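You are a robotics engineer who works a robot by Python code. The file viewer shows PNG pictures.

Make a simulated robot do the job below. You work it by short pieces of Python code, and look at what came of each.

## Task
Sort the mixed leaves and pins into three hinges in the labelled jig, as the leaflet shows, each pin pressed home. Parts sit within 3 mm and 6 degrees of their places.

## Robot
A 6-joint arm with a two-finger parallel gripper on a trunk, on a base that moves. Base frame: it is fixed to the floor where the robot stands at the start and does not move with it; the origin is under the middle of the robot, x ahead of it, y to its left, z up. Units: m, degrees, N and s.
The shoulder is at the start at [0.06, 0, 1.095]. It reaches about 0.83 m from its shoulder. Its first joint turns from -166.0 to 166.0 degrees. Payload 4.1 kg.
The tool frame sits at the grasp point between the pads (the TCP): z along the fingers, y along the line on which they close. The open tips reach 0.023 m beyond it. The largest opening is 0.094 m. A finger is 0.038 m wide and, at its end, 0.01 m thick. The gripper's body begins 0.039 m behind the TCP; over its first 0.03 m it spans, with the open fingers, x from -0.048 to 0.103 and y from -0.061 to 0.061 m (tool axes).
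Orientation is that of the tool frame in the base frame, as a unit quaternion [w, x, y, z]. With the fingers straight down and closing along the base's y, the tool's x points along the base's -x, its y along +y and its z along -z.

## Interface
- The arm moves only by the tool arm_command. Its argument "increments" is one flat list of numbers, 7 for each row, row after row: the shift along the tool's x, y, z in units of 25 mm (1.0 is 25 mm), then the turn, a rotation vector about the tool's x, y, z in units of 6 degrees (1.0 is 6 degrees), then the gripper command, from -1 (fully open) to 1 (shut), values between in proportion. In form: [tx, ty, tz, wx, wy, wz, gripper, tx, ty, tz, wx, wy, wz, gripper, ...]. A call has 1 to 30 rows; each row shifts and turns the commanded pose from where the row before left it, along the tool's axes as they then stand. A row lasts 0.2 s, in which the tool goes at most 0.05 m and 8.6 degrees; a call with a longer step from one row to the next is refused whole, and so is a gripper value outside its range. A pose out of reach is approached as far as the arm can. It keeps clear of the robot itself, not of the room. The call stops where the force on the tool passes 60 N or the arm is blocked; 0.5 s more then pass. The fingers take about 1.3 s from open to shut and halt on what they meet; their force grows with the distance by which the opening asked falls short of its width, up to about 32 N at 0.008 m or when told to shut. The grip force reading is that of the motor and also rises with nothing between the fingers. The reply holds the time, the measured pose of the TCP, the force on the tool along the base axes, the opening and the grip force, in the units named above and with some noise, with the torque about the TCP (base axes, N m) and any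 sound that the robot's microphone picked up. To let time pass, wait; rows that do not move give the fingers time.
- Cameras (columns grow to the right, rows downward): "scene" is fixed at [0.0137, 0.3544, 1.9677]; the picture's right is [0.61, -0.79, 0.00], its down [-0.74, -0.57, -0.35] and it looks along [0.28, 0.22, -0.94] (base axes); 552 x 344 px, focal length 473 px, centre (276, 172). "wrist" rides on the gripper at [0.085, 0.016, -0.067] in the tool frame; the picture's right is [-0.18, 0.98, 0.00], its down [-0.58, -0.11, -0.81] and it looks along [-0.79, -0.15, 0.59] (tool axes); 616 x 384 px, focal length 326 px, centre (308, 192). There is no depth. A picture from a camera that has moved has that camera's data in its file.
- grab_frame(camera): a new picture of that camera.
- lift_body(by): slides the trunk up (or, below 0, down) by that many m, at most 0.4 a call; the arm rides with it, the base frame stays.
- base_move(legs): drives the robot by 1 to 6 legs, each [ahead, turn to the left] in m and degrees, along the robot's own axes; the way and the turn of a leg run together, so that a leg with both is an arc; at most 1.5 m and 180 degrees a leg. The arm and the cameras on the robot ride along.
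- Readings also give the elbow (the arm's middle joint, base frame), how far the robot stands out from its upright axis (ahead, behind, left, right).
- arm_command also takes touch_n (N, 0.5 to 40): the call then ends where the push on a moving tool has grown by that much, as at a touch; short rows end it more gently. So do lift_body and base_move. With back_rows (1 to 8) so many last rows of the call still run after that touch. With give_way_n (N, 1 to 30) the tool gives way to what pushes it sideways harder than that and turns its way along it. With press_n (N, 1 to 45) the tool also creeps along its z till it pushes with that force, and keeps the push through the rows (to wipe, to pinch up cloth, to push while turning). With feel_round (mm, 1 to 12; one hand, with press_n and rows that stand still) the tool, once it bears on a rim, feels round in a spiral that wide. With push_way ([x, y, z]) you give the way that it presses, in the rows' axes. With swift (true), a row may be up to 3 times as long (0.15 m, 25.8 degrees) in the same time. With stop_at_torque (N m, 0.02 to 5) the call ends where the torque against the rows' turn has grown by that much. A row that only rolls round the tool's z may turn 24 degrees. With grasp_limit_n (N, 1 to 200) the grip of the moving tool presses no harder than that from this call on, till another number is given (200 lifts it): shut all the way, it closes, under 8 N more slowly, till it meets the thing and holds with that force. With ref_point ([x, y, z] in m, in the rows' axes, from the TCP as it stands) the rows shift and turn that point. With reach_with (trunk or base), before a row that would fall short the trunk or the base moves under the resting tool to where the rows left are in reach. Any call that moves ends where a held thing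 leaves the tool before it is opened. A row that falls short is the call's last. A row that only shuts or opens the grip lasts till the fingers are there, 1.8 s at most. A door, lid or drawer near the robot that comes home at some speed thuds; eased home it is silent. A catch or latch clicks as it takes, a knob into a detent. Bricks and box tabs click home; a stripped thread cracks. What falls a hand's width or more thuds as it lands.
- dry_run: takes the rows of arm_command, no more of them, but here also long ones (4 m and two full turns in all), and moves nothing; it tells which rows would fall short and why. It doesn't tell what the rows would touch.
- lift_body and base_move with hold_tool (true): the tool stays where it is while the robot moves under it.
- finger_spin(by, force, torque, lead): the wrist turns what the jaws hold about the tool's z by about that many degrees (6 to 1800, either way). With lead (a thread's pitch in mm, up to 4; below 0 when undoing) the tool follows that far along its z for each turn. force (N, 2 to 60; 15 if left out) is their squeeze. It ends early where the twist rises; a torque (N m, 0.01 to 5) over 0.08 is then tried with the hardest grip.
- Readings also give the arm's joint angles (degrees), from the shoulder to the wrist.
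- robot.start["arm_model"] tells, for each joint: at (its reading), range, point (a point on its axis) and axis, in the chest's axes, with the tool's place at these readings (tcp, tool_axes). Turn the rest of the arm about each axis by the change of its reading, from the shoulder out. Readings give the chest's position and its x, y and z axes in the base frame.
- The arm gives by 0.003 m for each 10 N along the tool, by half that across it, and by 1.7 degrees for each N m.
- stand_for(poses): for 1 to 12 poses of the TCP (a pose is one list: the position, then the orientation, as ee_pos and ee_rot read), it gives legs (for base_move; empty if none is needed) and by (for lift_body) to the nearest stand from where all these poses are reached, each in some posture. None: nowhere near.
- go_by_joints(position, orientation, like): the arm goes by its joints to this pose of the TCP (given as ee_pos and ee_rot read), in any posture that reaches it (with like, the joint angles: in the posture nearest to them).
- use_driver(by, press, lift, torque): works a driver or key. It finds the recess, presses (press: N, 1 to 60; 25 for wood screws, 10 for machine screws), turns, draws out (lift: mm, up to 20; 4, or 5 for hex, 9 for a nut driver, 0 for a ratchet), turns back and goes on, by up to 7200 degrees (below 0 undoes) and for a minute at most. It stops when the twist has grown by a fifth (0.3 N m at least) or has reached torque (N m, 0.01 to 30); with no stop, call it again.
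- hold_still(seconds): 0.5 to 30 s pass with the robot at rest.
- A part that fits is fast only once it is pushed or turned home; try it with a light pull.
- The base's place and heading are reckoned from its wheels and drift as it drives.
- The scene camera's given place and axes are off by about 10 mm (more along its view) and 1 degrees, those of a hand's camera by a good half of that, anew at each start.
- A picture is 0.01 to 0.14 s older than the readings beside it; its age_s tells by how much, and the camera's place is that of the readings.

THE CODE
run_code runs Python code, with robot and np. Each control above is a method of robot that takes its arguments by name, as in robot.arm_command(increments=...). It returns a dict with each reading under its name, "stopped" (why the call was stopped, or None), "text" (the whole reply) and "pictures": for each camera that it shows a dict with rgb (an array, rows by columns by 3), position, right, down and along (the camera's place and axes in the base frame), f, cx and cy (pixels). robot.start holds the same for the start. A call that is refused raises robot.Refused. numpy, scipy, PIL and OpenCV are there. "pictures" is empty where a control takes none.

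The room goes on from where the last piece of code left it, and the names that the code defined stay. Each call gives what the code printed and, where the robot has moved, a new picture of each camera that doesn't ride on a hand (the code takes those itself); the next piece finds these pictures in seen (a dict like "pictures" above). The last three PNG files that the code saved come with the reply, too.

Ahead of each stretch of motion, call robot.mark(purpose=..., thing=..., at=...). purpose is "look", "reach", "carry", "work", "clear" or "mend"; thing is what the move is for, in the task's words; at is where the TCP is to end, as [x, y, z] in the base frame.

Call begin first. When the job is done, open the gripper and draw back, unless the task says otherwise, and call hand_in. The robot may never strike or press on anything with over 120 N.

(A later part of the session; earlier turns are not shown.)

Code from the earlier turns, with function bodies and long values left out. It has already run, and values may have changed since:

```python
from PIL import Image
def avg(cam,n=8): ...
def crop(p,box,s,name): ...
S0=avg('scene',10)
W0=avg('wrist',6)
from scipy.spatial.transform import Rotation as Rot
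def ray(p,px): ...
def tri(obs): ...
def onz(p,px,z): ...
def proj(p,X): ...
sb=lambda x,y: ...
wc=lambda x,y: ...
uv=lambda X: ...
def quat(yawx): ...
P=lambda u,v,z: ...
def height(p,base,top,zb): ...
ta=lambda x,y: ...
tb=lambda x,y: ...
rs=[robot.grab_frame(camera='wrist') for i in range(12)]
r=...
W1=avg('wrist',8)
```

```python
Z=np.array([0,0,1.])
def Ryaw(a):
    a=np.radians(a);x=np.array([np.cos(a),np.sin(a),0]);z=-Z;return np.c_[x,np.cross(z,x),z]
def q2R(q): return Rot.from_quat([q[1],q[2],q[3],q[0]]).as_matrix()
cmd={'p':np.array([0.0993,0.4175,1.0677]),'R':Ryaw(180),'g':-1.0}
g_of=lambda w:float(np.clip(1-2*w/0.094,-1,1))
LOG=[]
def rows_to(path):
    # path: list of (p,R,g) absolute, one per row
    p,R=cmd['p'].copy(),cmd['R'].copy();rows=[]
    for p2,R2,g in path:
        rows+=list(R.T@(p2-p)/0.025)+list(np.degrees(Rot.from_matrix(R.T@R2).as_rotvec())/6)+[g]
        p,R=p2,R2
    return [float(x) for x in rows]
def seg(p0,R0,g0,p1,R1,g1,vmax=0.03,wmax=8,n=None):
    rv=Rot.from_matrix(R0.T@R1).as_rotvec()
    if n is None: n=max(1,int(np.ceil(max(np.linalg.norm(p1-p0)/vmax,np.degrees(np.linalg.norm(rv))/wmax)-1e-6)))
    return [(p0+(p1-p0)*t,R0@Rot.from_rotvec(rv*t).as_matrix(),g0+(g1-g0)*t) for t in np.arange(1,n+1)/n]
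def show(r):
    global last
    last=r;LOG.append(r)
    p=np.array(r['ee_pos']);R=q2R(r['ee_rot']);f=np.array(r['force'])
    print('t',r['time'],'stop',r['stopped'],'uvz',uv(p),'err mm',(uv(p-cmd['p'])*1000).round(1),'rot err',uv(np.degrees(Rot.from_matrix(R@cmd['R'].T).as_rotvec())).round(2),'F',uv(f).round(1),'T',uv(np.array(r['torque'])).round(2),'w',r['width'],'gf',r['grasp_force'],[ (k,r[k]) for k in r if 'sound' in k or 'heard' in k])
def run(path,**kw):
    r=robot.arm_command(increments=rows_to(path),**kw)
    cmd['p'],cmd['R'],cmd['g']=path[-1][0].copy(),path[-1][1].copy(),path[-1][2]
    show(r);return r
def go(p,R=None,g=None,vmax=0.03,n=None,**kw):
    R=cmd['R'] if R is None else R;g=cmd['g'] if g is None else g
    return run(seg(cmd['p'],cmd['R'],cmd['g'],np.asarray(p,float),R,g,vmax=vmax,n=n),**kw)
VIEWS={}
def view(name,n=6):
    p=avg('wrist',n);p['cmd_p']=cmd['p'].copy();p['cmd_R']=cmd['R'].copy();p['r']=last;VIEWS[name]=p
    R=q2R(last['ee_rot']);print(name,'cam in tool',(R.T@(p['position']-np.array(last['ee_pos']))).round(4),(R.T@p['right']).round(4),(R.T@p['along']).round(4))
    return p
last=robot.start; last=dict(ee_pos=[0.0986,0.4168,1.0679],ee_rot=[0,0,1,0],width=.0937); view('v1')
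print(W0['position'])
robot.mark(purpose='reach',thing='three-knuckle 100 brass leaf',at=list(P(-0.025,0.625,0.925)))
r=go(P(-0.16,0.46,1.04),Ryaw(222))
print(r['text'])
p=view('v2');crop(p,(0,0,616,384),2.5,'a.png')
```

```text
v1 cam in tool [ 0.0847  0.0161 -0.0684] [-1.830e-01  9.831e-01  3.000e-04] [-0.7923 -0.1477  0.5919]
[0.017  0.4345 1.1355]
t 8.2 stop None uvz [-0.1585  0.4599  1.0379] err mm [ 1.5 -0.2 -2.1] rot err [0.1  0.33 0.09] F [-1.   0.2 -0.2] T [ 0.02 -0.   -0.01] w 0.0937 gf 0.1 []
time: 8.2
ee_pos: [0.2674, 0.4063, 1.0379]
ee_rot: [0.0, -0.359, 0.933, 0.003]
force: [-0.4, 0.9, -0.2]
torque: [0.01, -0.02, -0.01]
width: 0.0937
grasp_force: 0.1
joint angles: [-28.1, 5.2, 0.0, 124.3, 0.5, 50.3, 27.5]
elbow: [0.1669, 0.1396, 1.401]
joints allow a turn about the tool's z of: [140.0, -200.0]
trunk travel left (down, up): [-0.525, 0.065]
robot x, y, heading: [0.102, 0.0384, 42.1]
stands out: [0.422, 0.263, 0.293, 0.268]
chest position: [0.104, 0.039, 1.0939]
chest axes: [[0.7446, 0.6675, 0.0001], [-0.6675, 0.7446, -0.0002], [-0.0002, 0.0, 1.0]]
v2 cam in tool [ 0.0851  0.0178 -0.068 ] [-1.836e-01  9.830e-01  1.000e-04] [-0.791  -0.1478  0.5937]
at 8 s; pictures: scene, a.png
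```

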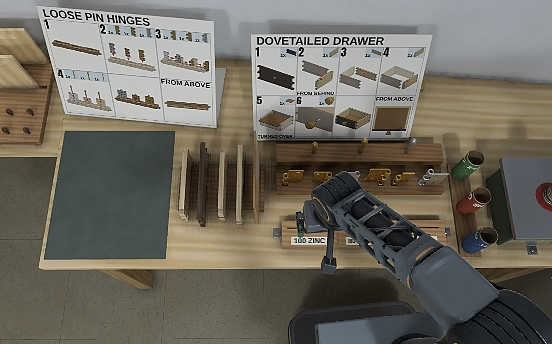

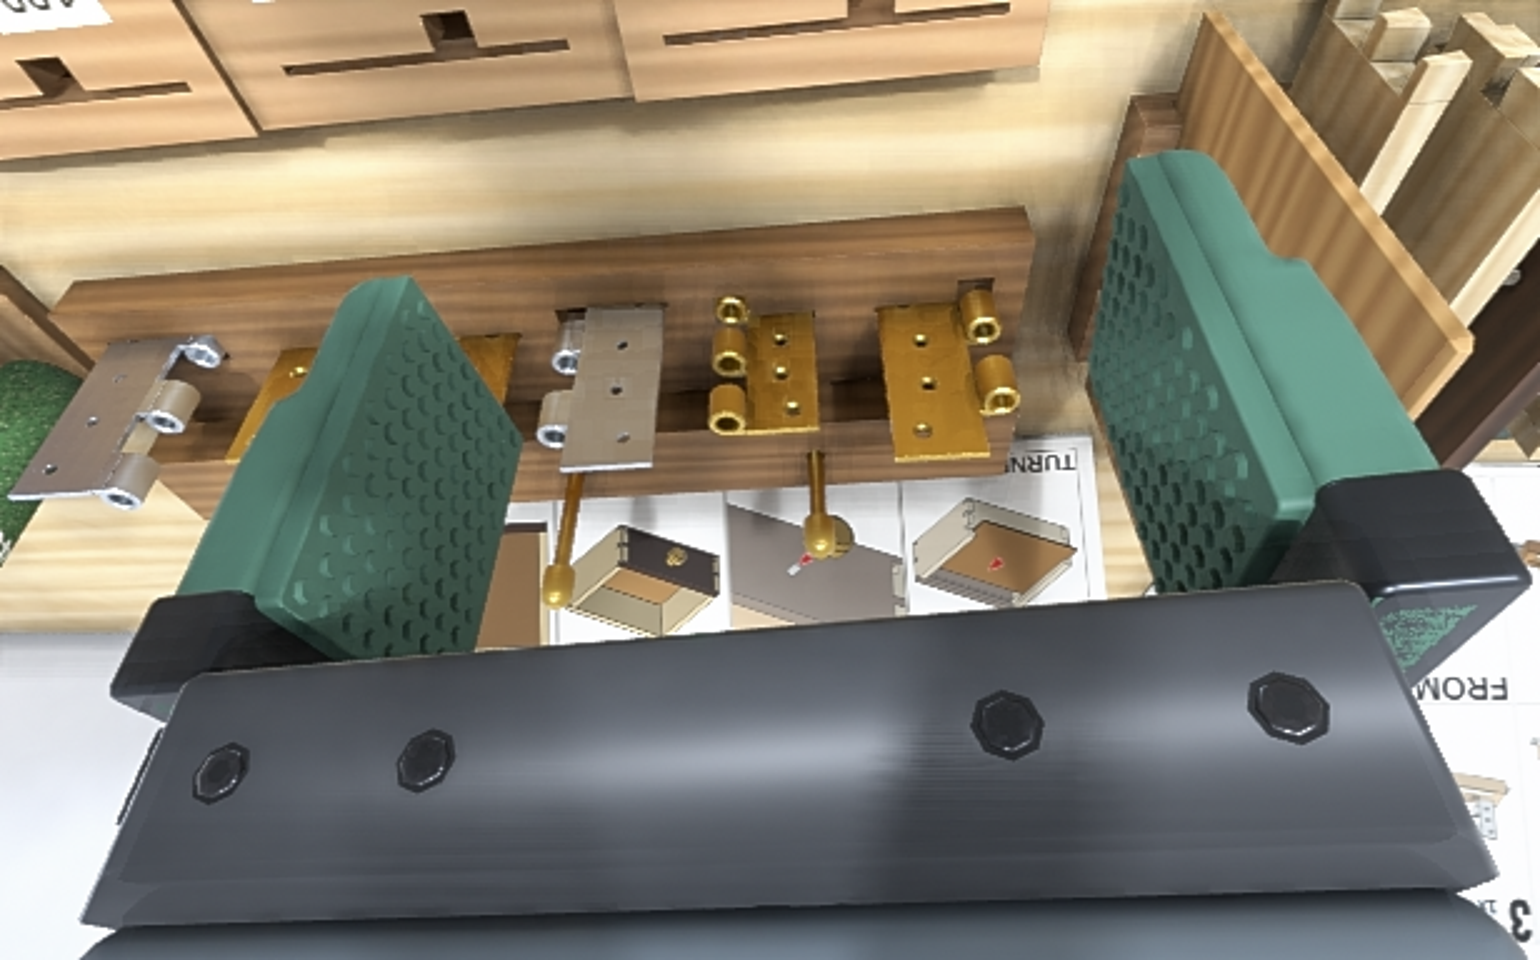

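```python
print(VIEWS['v2']['position'],VIEWS['v2']['right'],VIEWS['v2']['along'])
print(robot.dry_run(increments=[0,0,0,0,0,0,-1]))
for i in range(3):
    r=robot.hold_still(seconds=0.5);p=robot.grab_frame(camera='wrist')['pictures']['wrist']
    print(r['time'],r['ee_pos'],r['ee_rot'],r['joint angles'],r['force'],r['chest position'],'|',p['position'],p['right'],p['along'])
print(cmd['p'])
```

```text
[0.1925 0.3621 1.1058] [-0.5227  0.8525  0.0058] [ 0.6848  0.4239 -0.5928]
{'stopped': None, 'text': 'every row is in reach', 'every row is in reach': '', 'pictures': {}}
8.7 [0.2677, 0.4064, 1.0377] [0.0, -0.358, 0.934, 0.004] [-28.2, 5.3, 0.0, 124.3, 0.3, 50.3, 27.8] [0.3, 0.5, -0.2] [0.1041, 0.039, 1.0939] | [0.1932 0.3617 1.1058] [-0.5229  0.8524  0.0051] [ 0.6864  0.4246 -0.5904]
9.2 [0.2676, 0.4064, 1.0378] [0.0, -0.358, 0.934, 0.004] [-28.2, 5.3, 0.0, 124.3, 0.3, 50.3, 27.9] [0.4, 0.1, 0.5] [0.1041, 0.039, 1.0939] | [0.1931 0.3617 1.1058] [-0.5225  0.8526  0.0051] [ 0.6867  0.4243 -0.5904]
9.7 [0.2676, 0.4064, 1.0378] [0.0, -0.358, 0.934, 0.004] [-28.2, 5.3, 0.0, 124.3, 0.3, 50.3, 27.9] [0.1, -0.4, 0.9] [0.1041, 0.039, 1.0939] | [0.1931 0.3617 1.1059] [-0.5224  0.8527  0.0052] [ 0.6867  0.4243 -0.5904]
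[0.266624 0.407596 1.04    ]
at 10 s; pictures: scene
```

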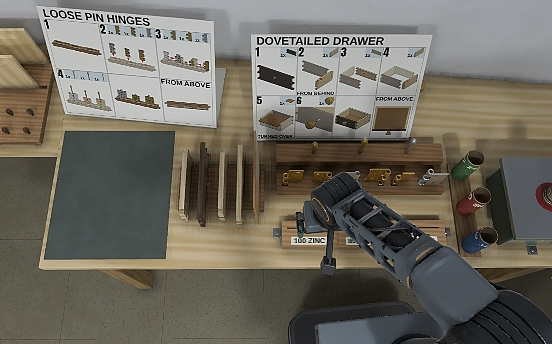

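```python
show(r);view('v2')
robot.mark(purpose='reach',thing='three-knuckle 80 brass leaf',at=list(P(-0.162,0.625,0.905)))
r=go(P(-0.15,0.54,1.01),Ryaw(265))
p=view('v3');crop(p,(0,0,616,384),2.5,'a.png')
```

```text
t 9.7 stop None uvz [-0.1585  0.4601  1.0378] err mm [ 1.5  0.  -2.2] rot err [ 0.13  0.44 -0.06] F [ 0.4 -0.2  0.9] T [ 0.    0.05 -0.02] w 0.0937 gf 0.0 []
v2 cam in tool [ 0.0851  0.0171 -0.0682] [-0.1814  0.9834  0.0027] [-0.7927 -0.1478  0.5916]
t 11.2 stop None uvz [-0.1502  0.5406  1.0102] err mm [-0.2  0.5  0.2] rot err [-0.37  0.31  0.38] F [ 0.4  1.2 -0.7] T [-0.02 -0.01 -0.01] w 0.0937 gf 0.0 []
v3 cam in tool [ 0.0842  0.0153 -0.0665] [-1.849e-01  9.827e-01  2.000e-04] [-0.792  -0.1491  0.5921]
at 11 s; pictures: scene, a.png
```

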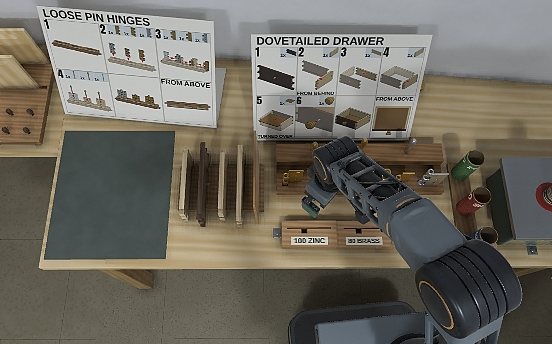

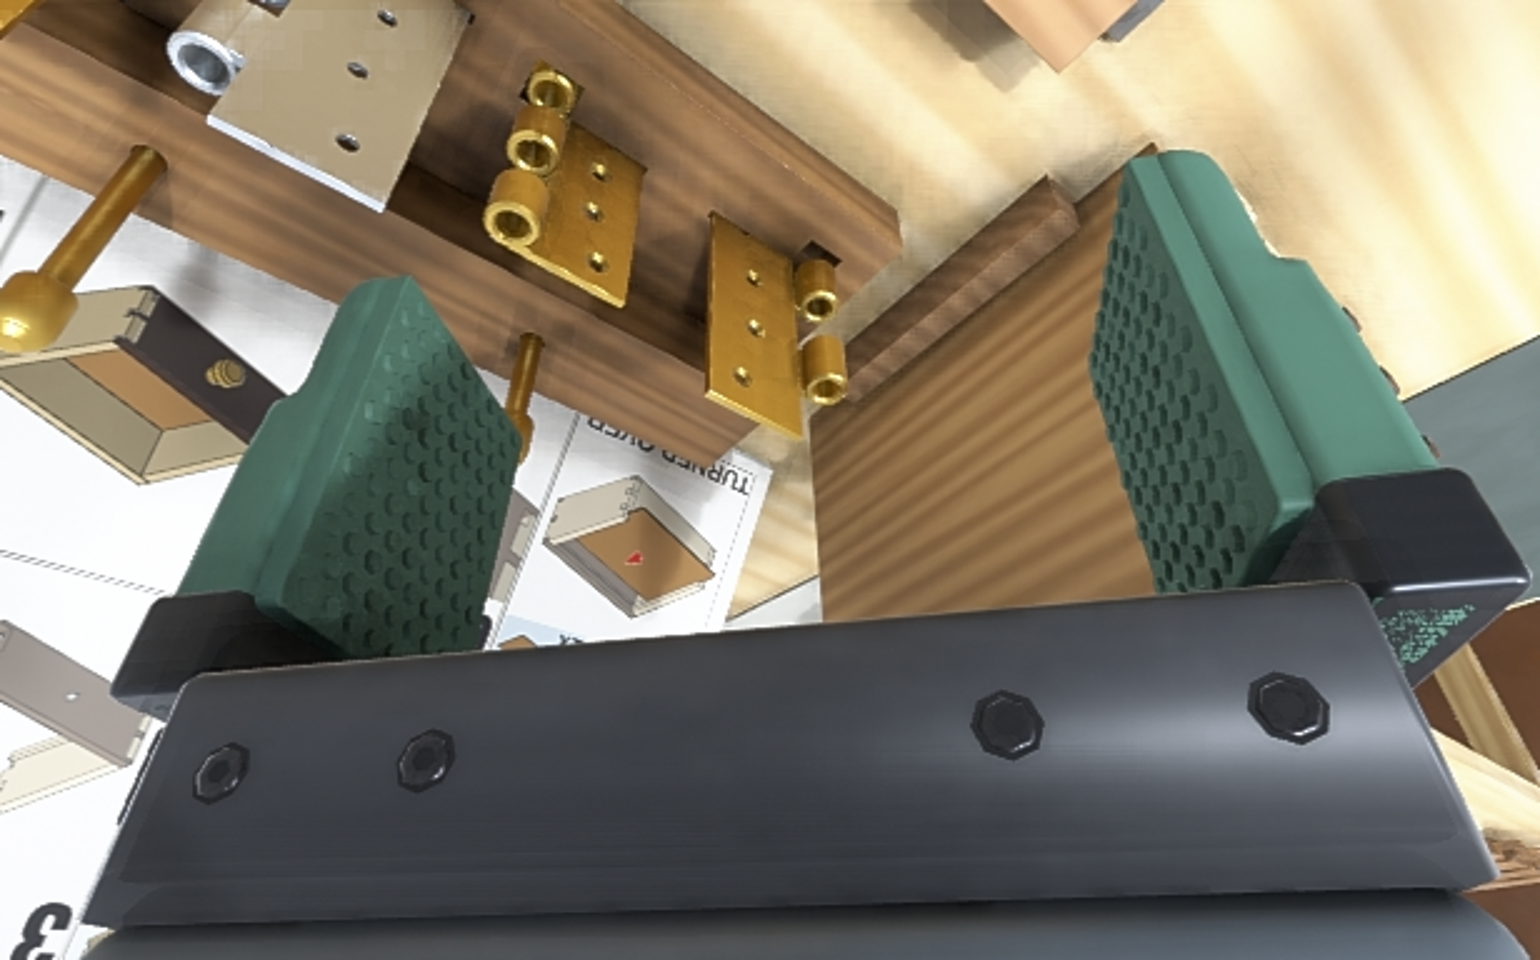

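```python
r=go(P(-0.163,0.625,0.96),Ryaw(307.6),g=g_of(0.04))
p=view('v4');crop(p,(0,0,616,384),2.5,'a.png')
```

```text
t 13.0 stop None uvz [-0.1644  0.6242  0.9597] err mm [-1.4 -0.9 -0.3] rot err [0.1  0.05 0.04] F [-0.2  0.   0.7] T [0.02 0.01 0.  ] w 0.0405 gf 0.0 []
v4 cam in tool [ 0.0847  0.016  -0.0684] [-1.829e-01  9.832e-01 -4.000e-04] [-0.7913 -0.1469  0.5935]
at 13 s; pictures: scene, a.png
```

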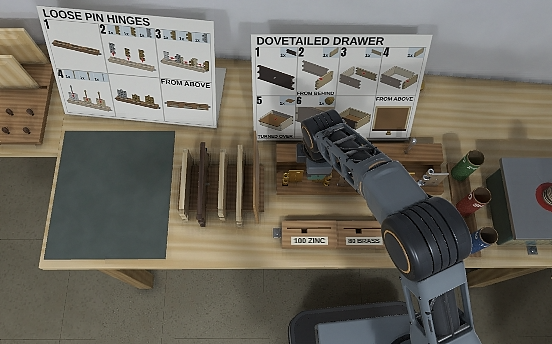

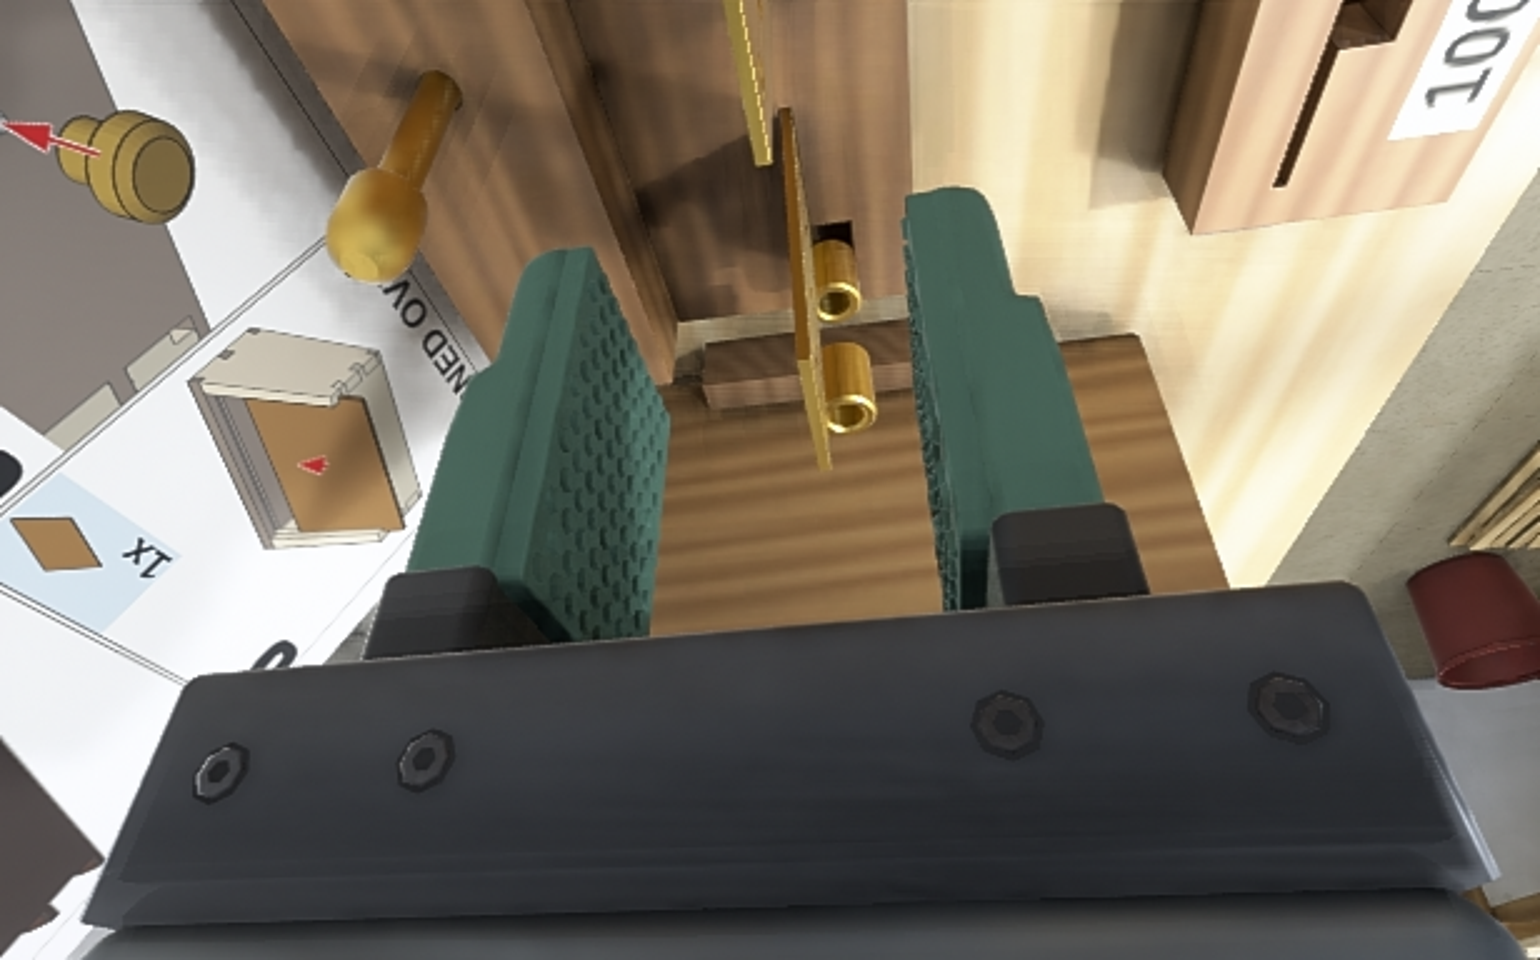

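```python
from PIL import ImageDraw
def zoom(p,box,s,name=None,lines=None,pts=None,gam=1.0):
    a=p['rgb'];
    if gam!=1: a=(255*(a/255.)**gam).astype(np.uint8)
    im=Image.fromarray(a).crop(box);im=im.resize((int(im.width*s),int(im.height*s)),Image.BICUBIC)
    d=ImageDraw.Draw(im)
    T=lambda q:((q[0]-box[0])*s,(q[1]-box[1])*s)
    for L in (lines or []):
        d.line([T(q) for q in L],fill=(0,255,255),width=1)
    for q in (pts or []):
        x,y=T(q);d.line([(x-5,y),(x+5,y)],fill=(255,0,255));d.line([(x,y-5),(x,y+5)],fill=(255,0,255))
    if name: im.save(name)
    return im
zoom(VIEWS['v2'],(210,70,430,255),7,'a.png',gam=.8)
zoom(VIEWS['v3'],(180,10,380,200),7,'b.png',gam=.8)
zoom(VIEWS['v1'],(195,40,435,260),6,'c.png',gam=.9)
```

```text
at 13 s; pictures: a.png, b.png, c.png
```

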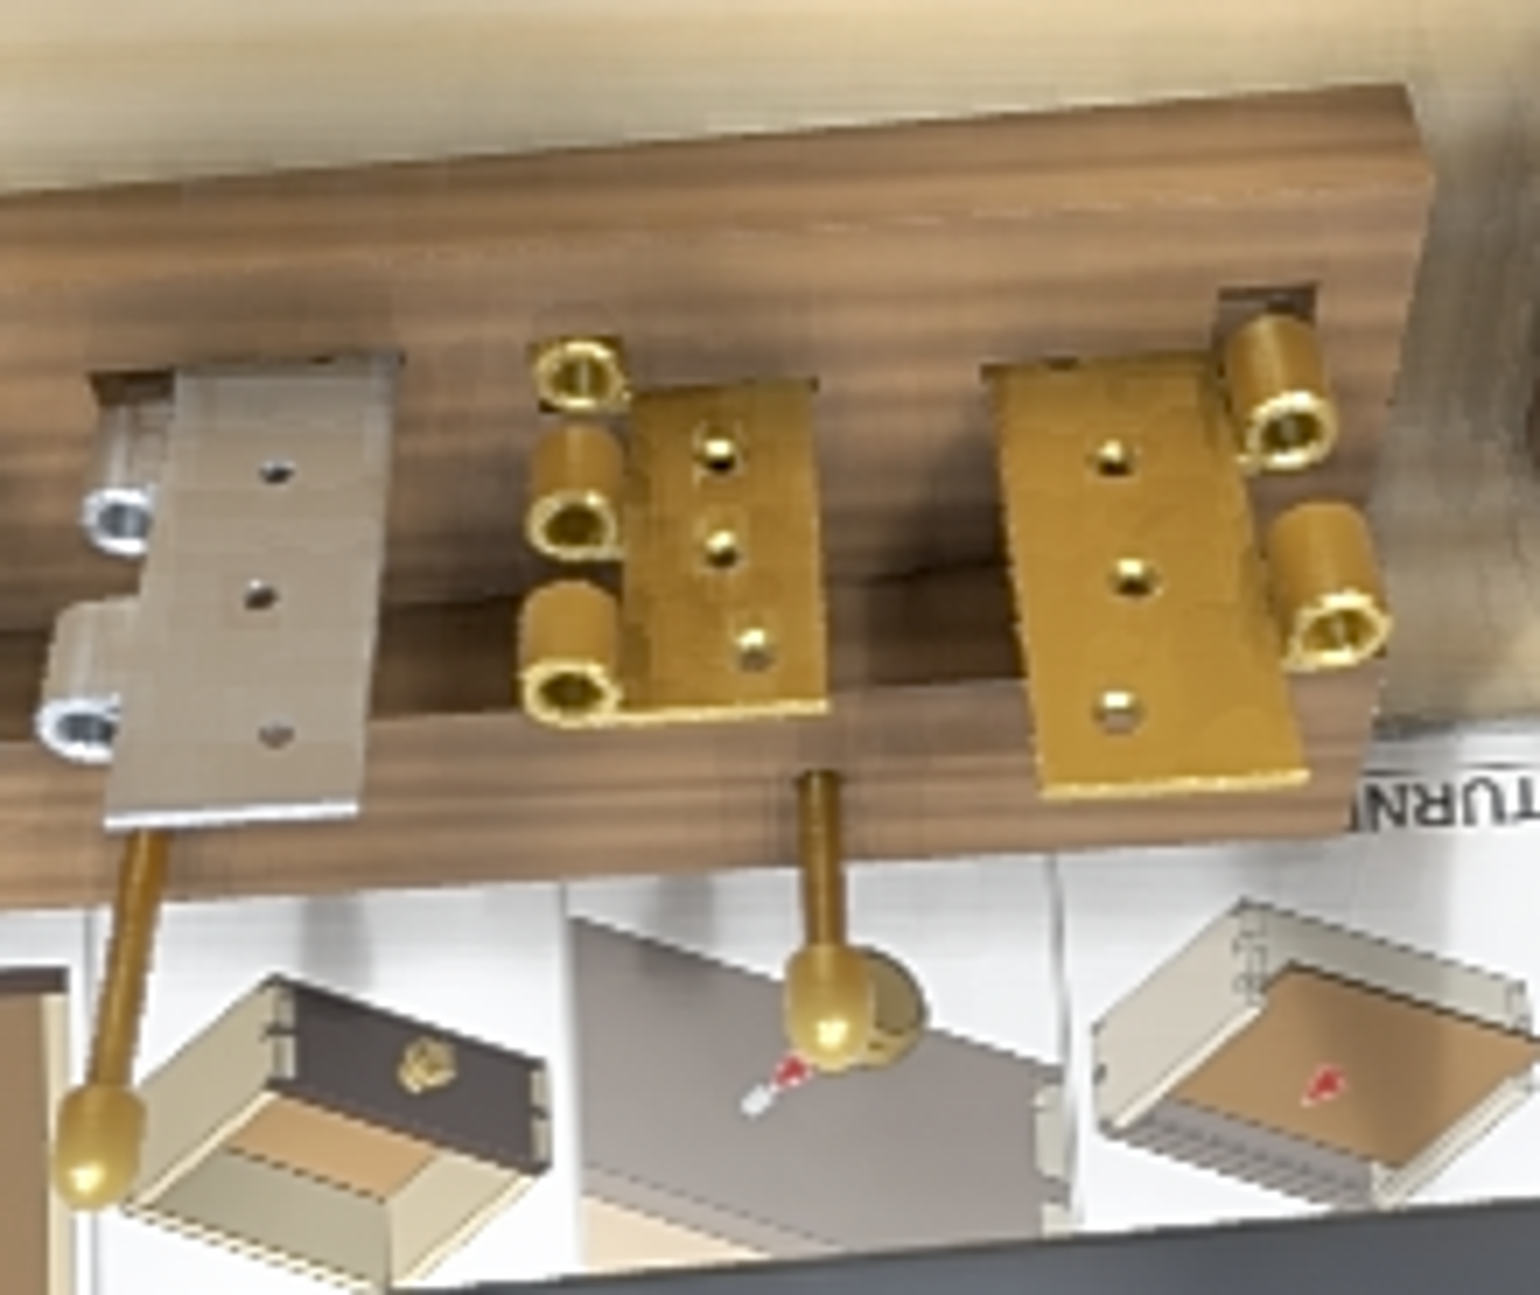

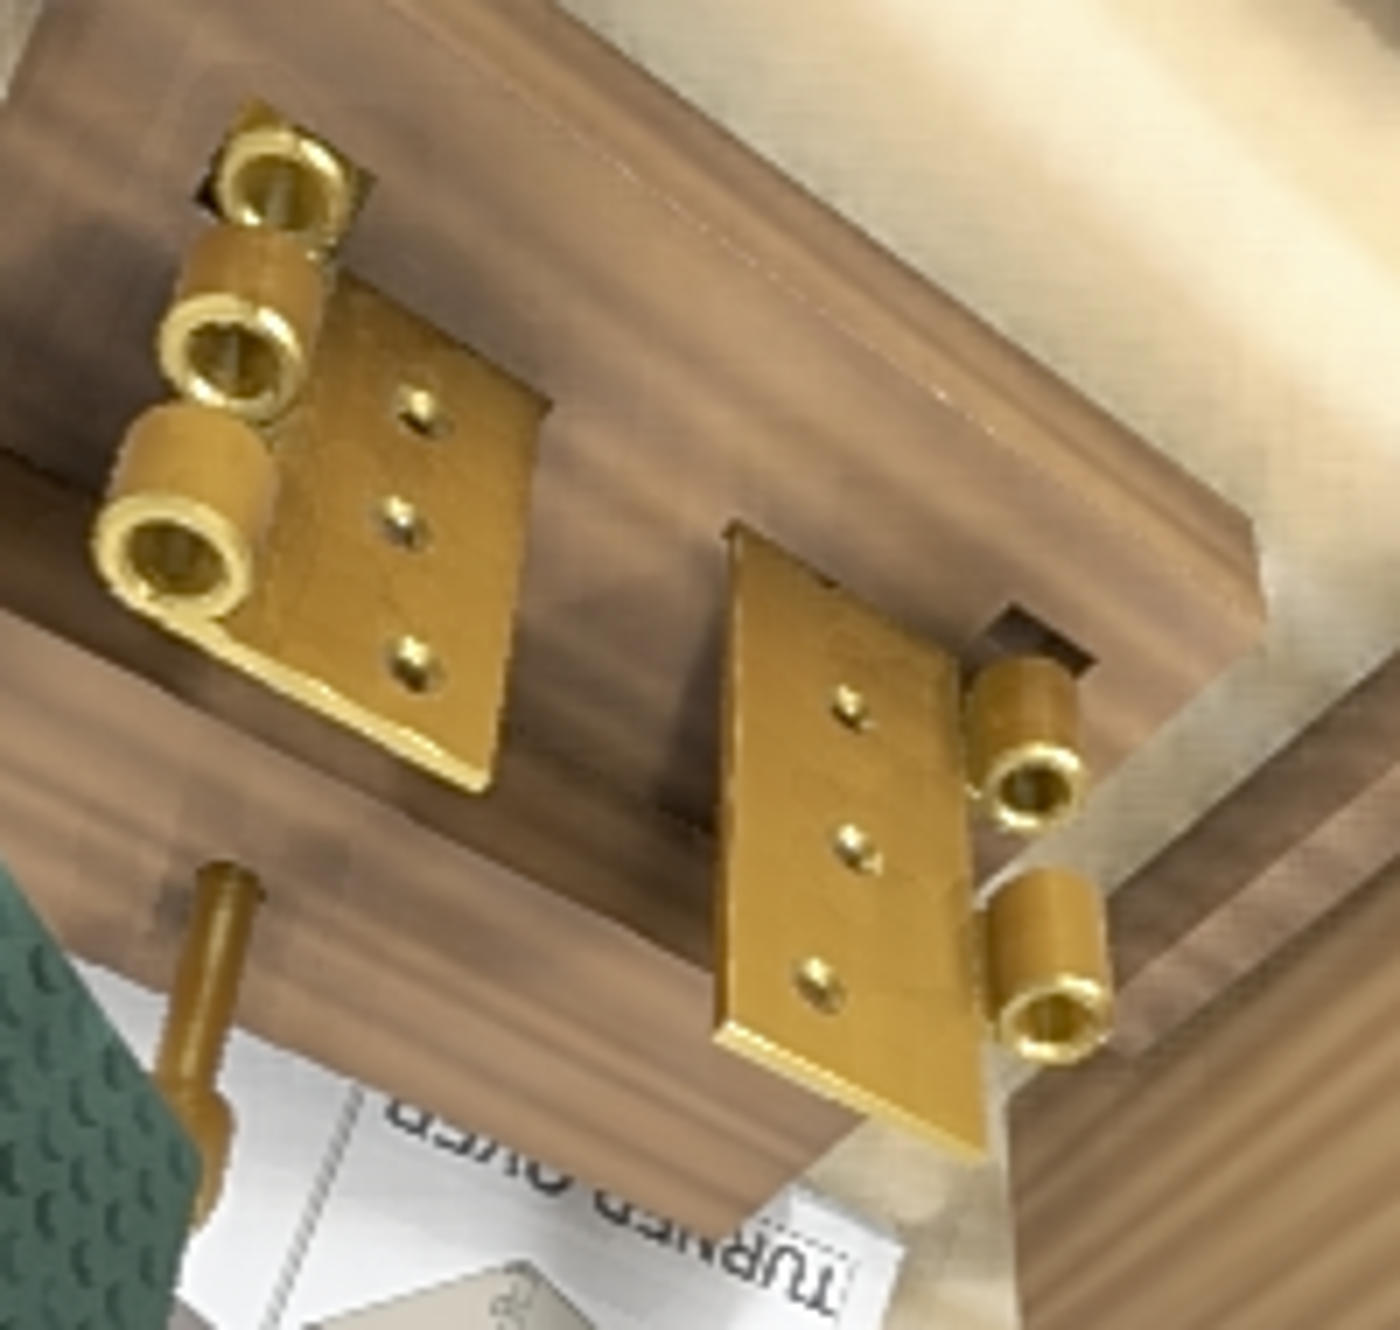

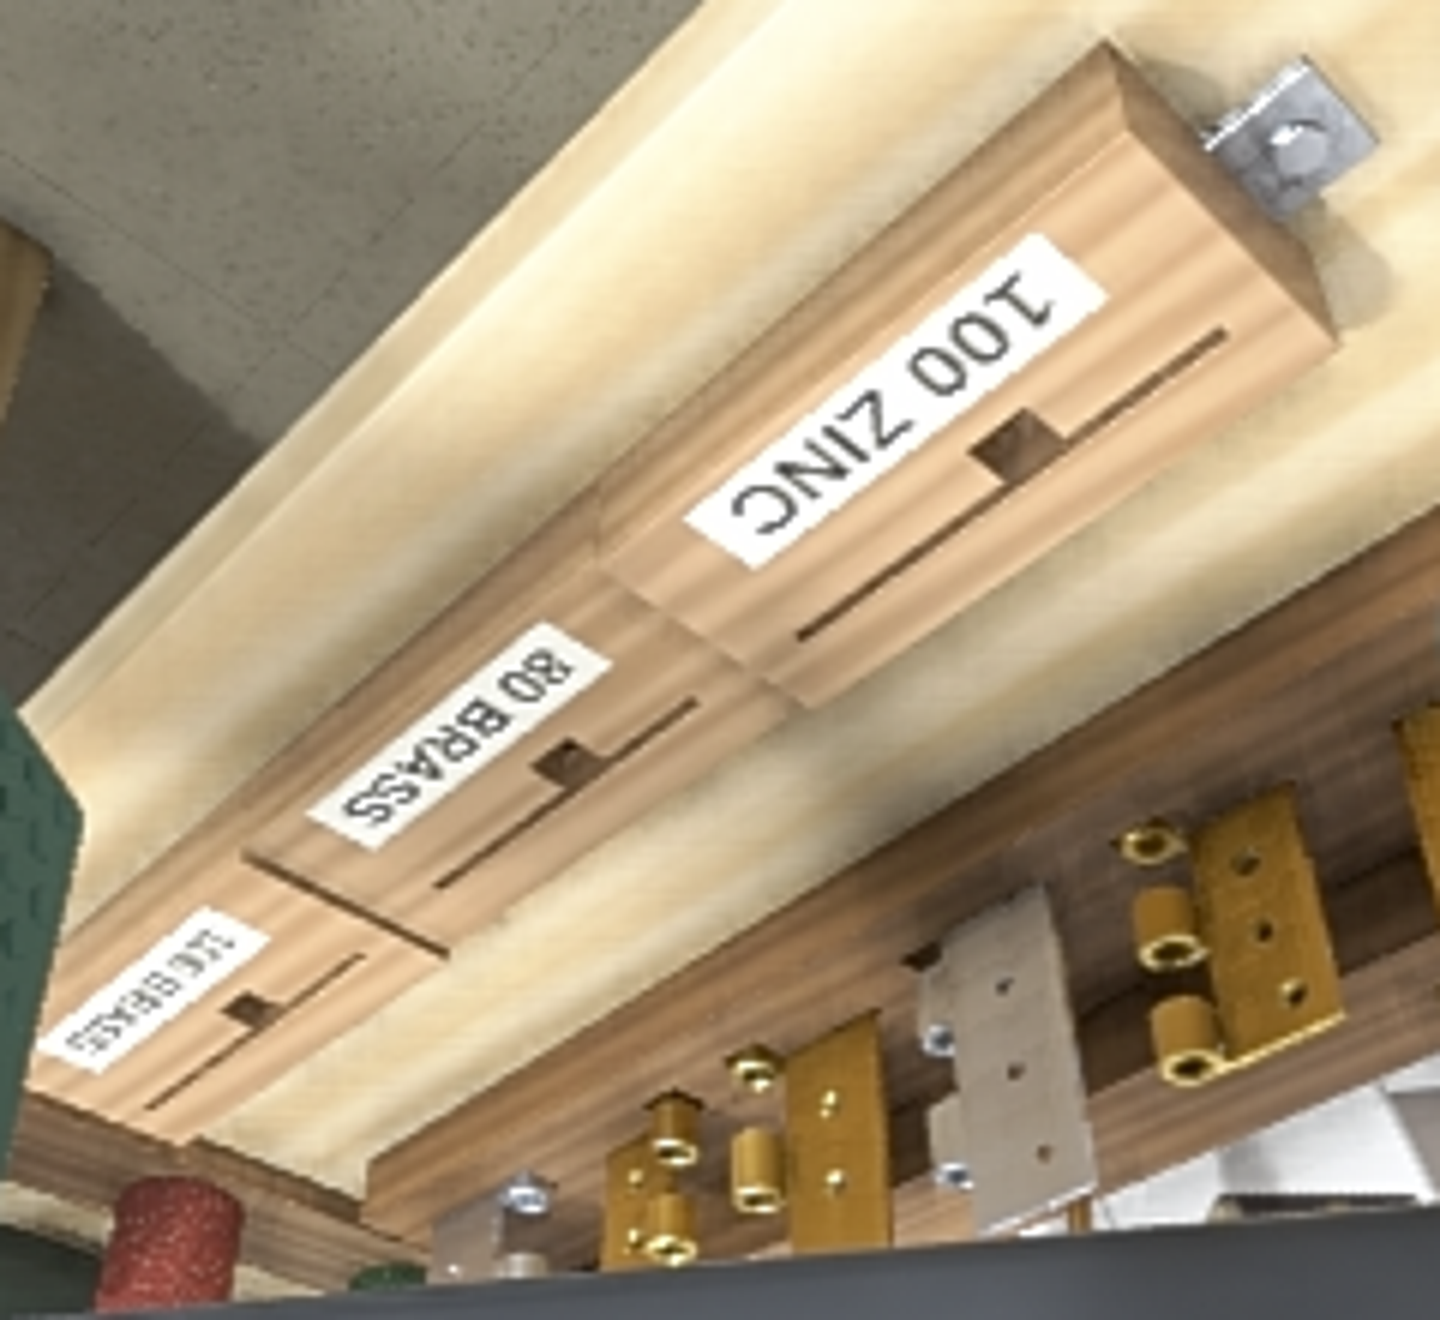

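```python
im1=zoom(VIEWS['v2'],(0,0,240,70),6.5);im2=zoom(VIEWS['v2'],(220,0,460,70),6.5)
o=Image.new('RGB',(1560,910));o.paste(im1,(0,0));o.paste(im2,(0,455));o.save('a.png')
zoom(VIEWS['v4'],(200,0,440,260),5,'b.png',gam=.75)
zoom(VIEWS['v4'],(456,0,616,110),8,'c.png')
```

```text
at 13 s; pictures: a.png, b.png, c.png
```

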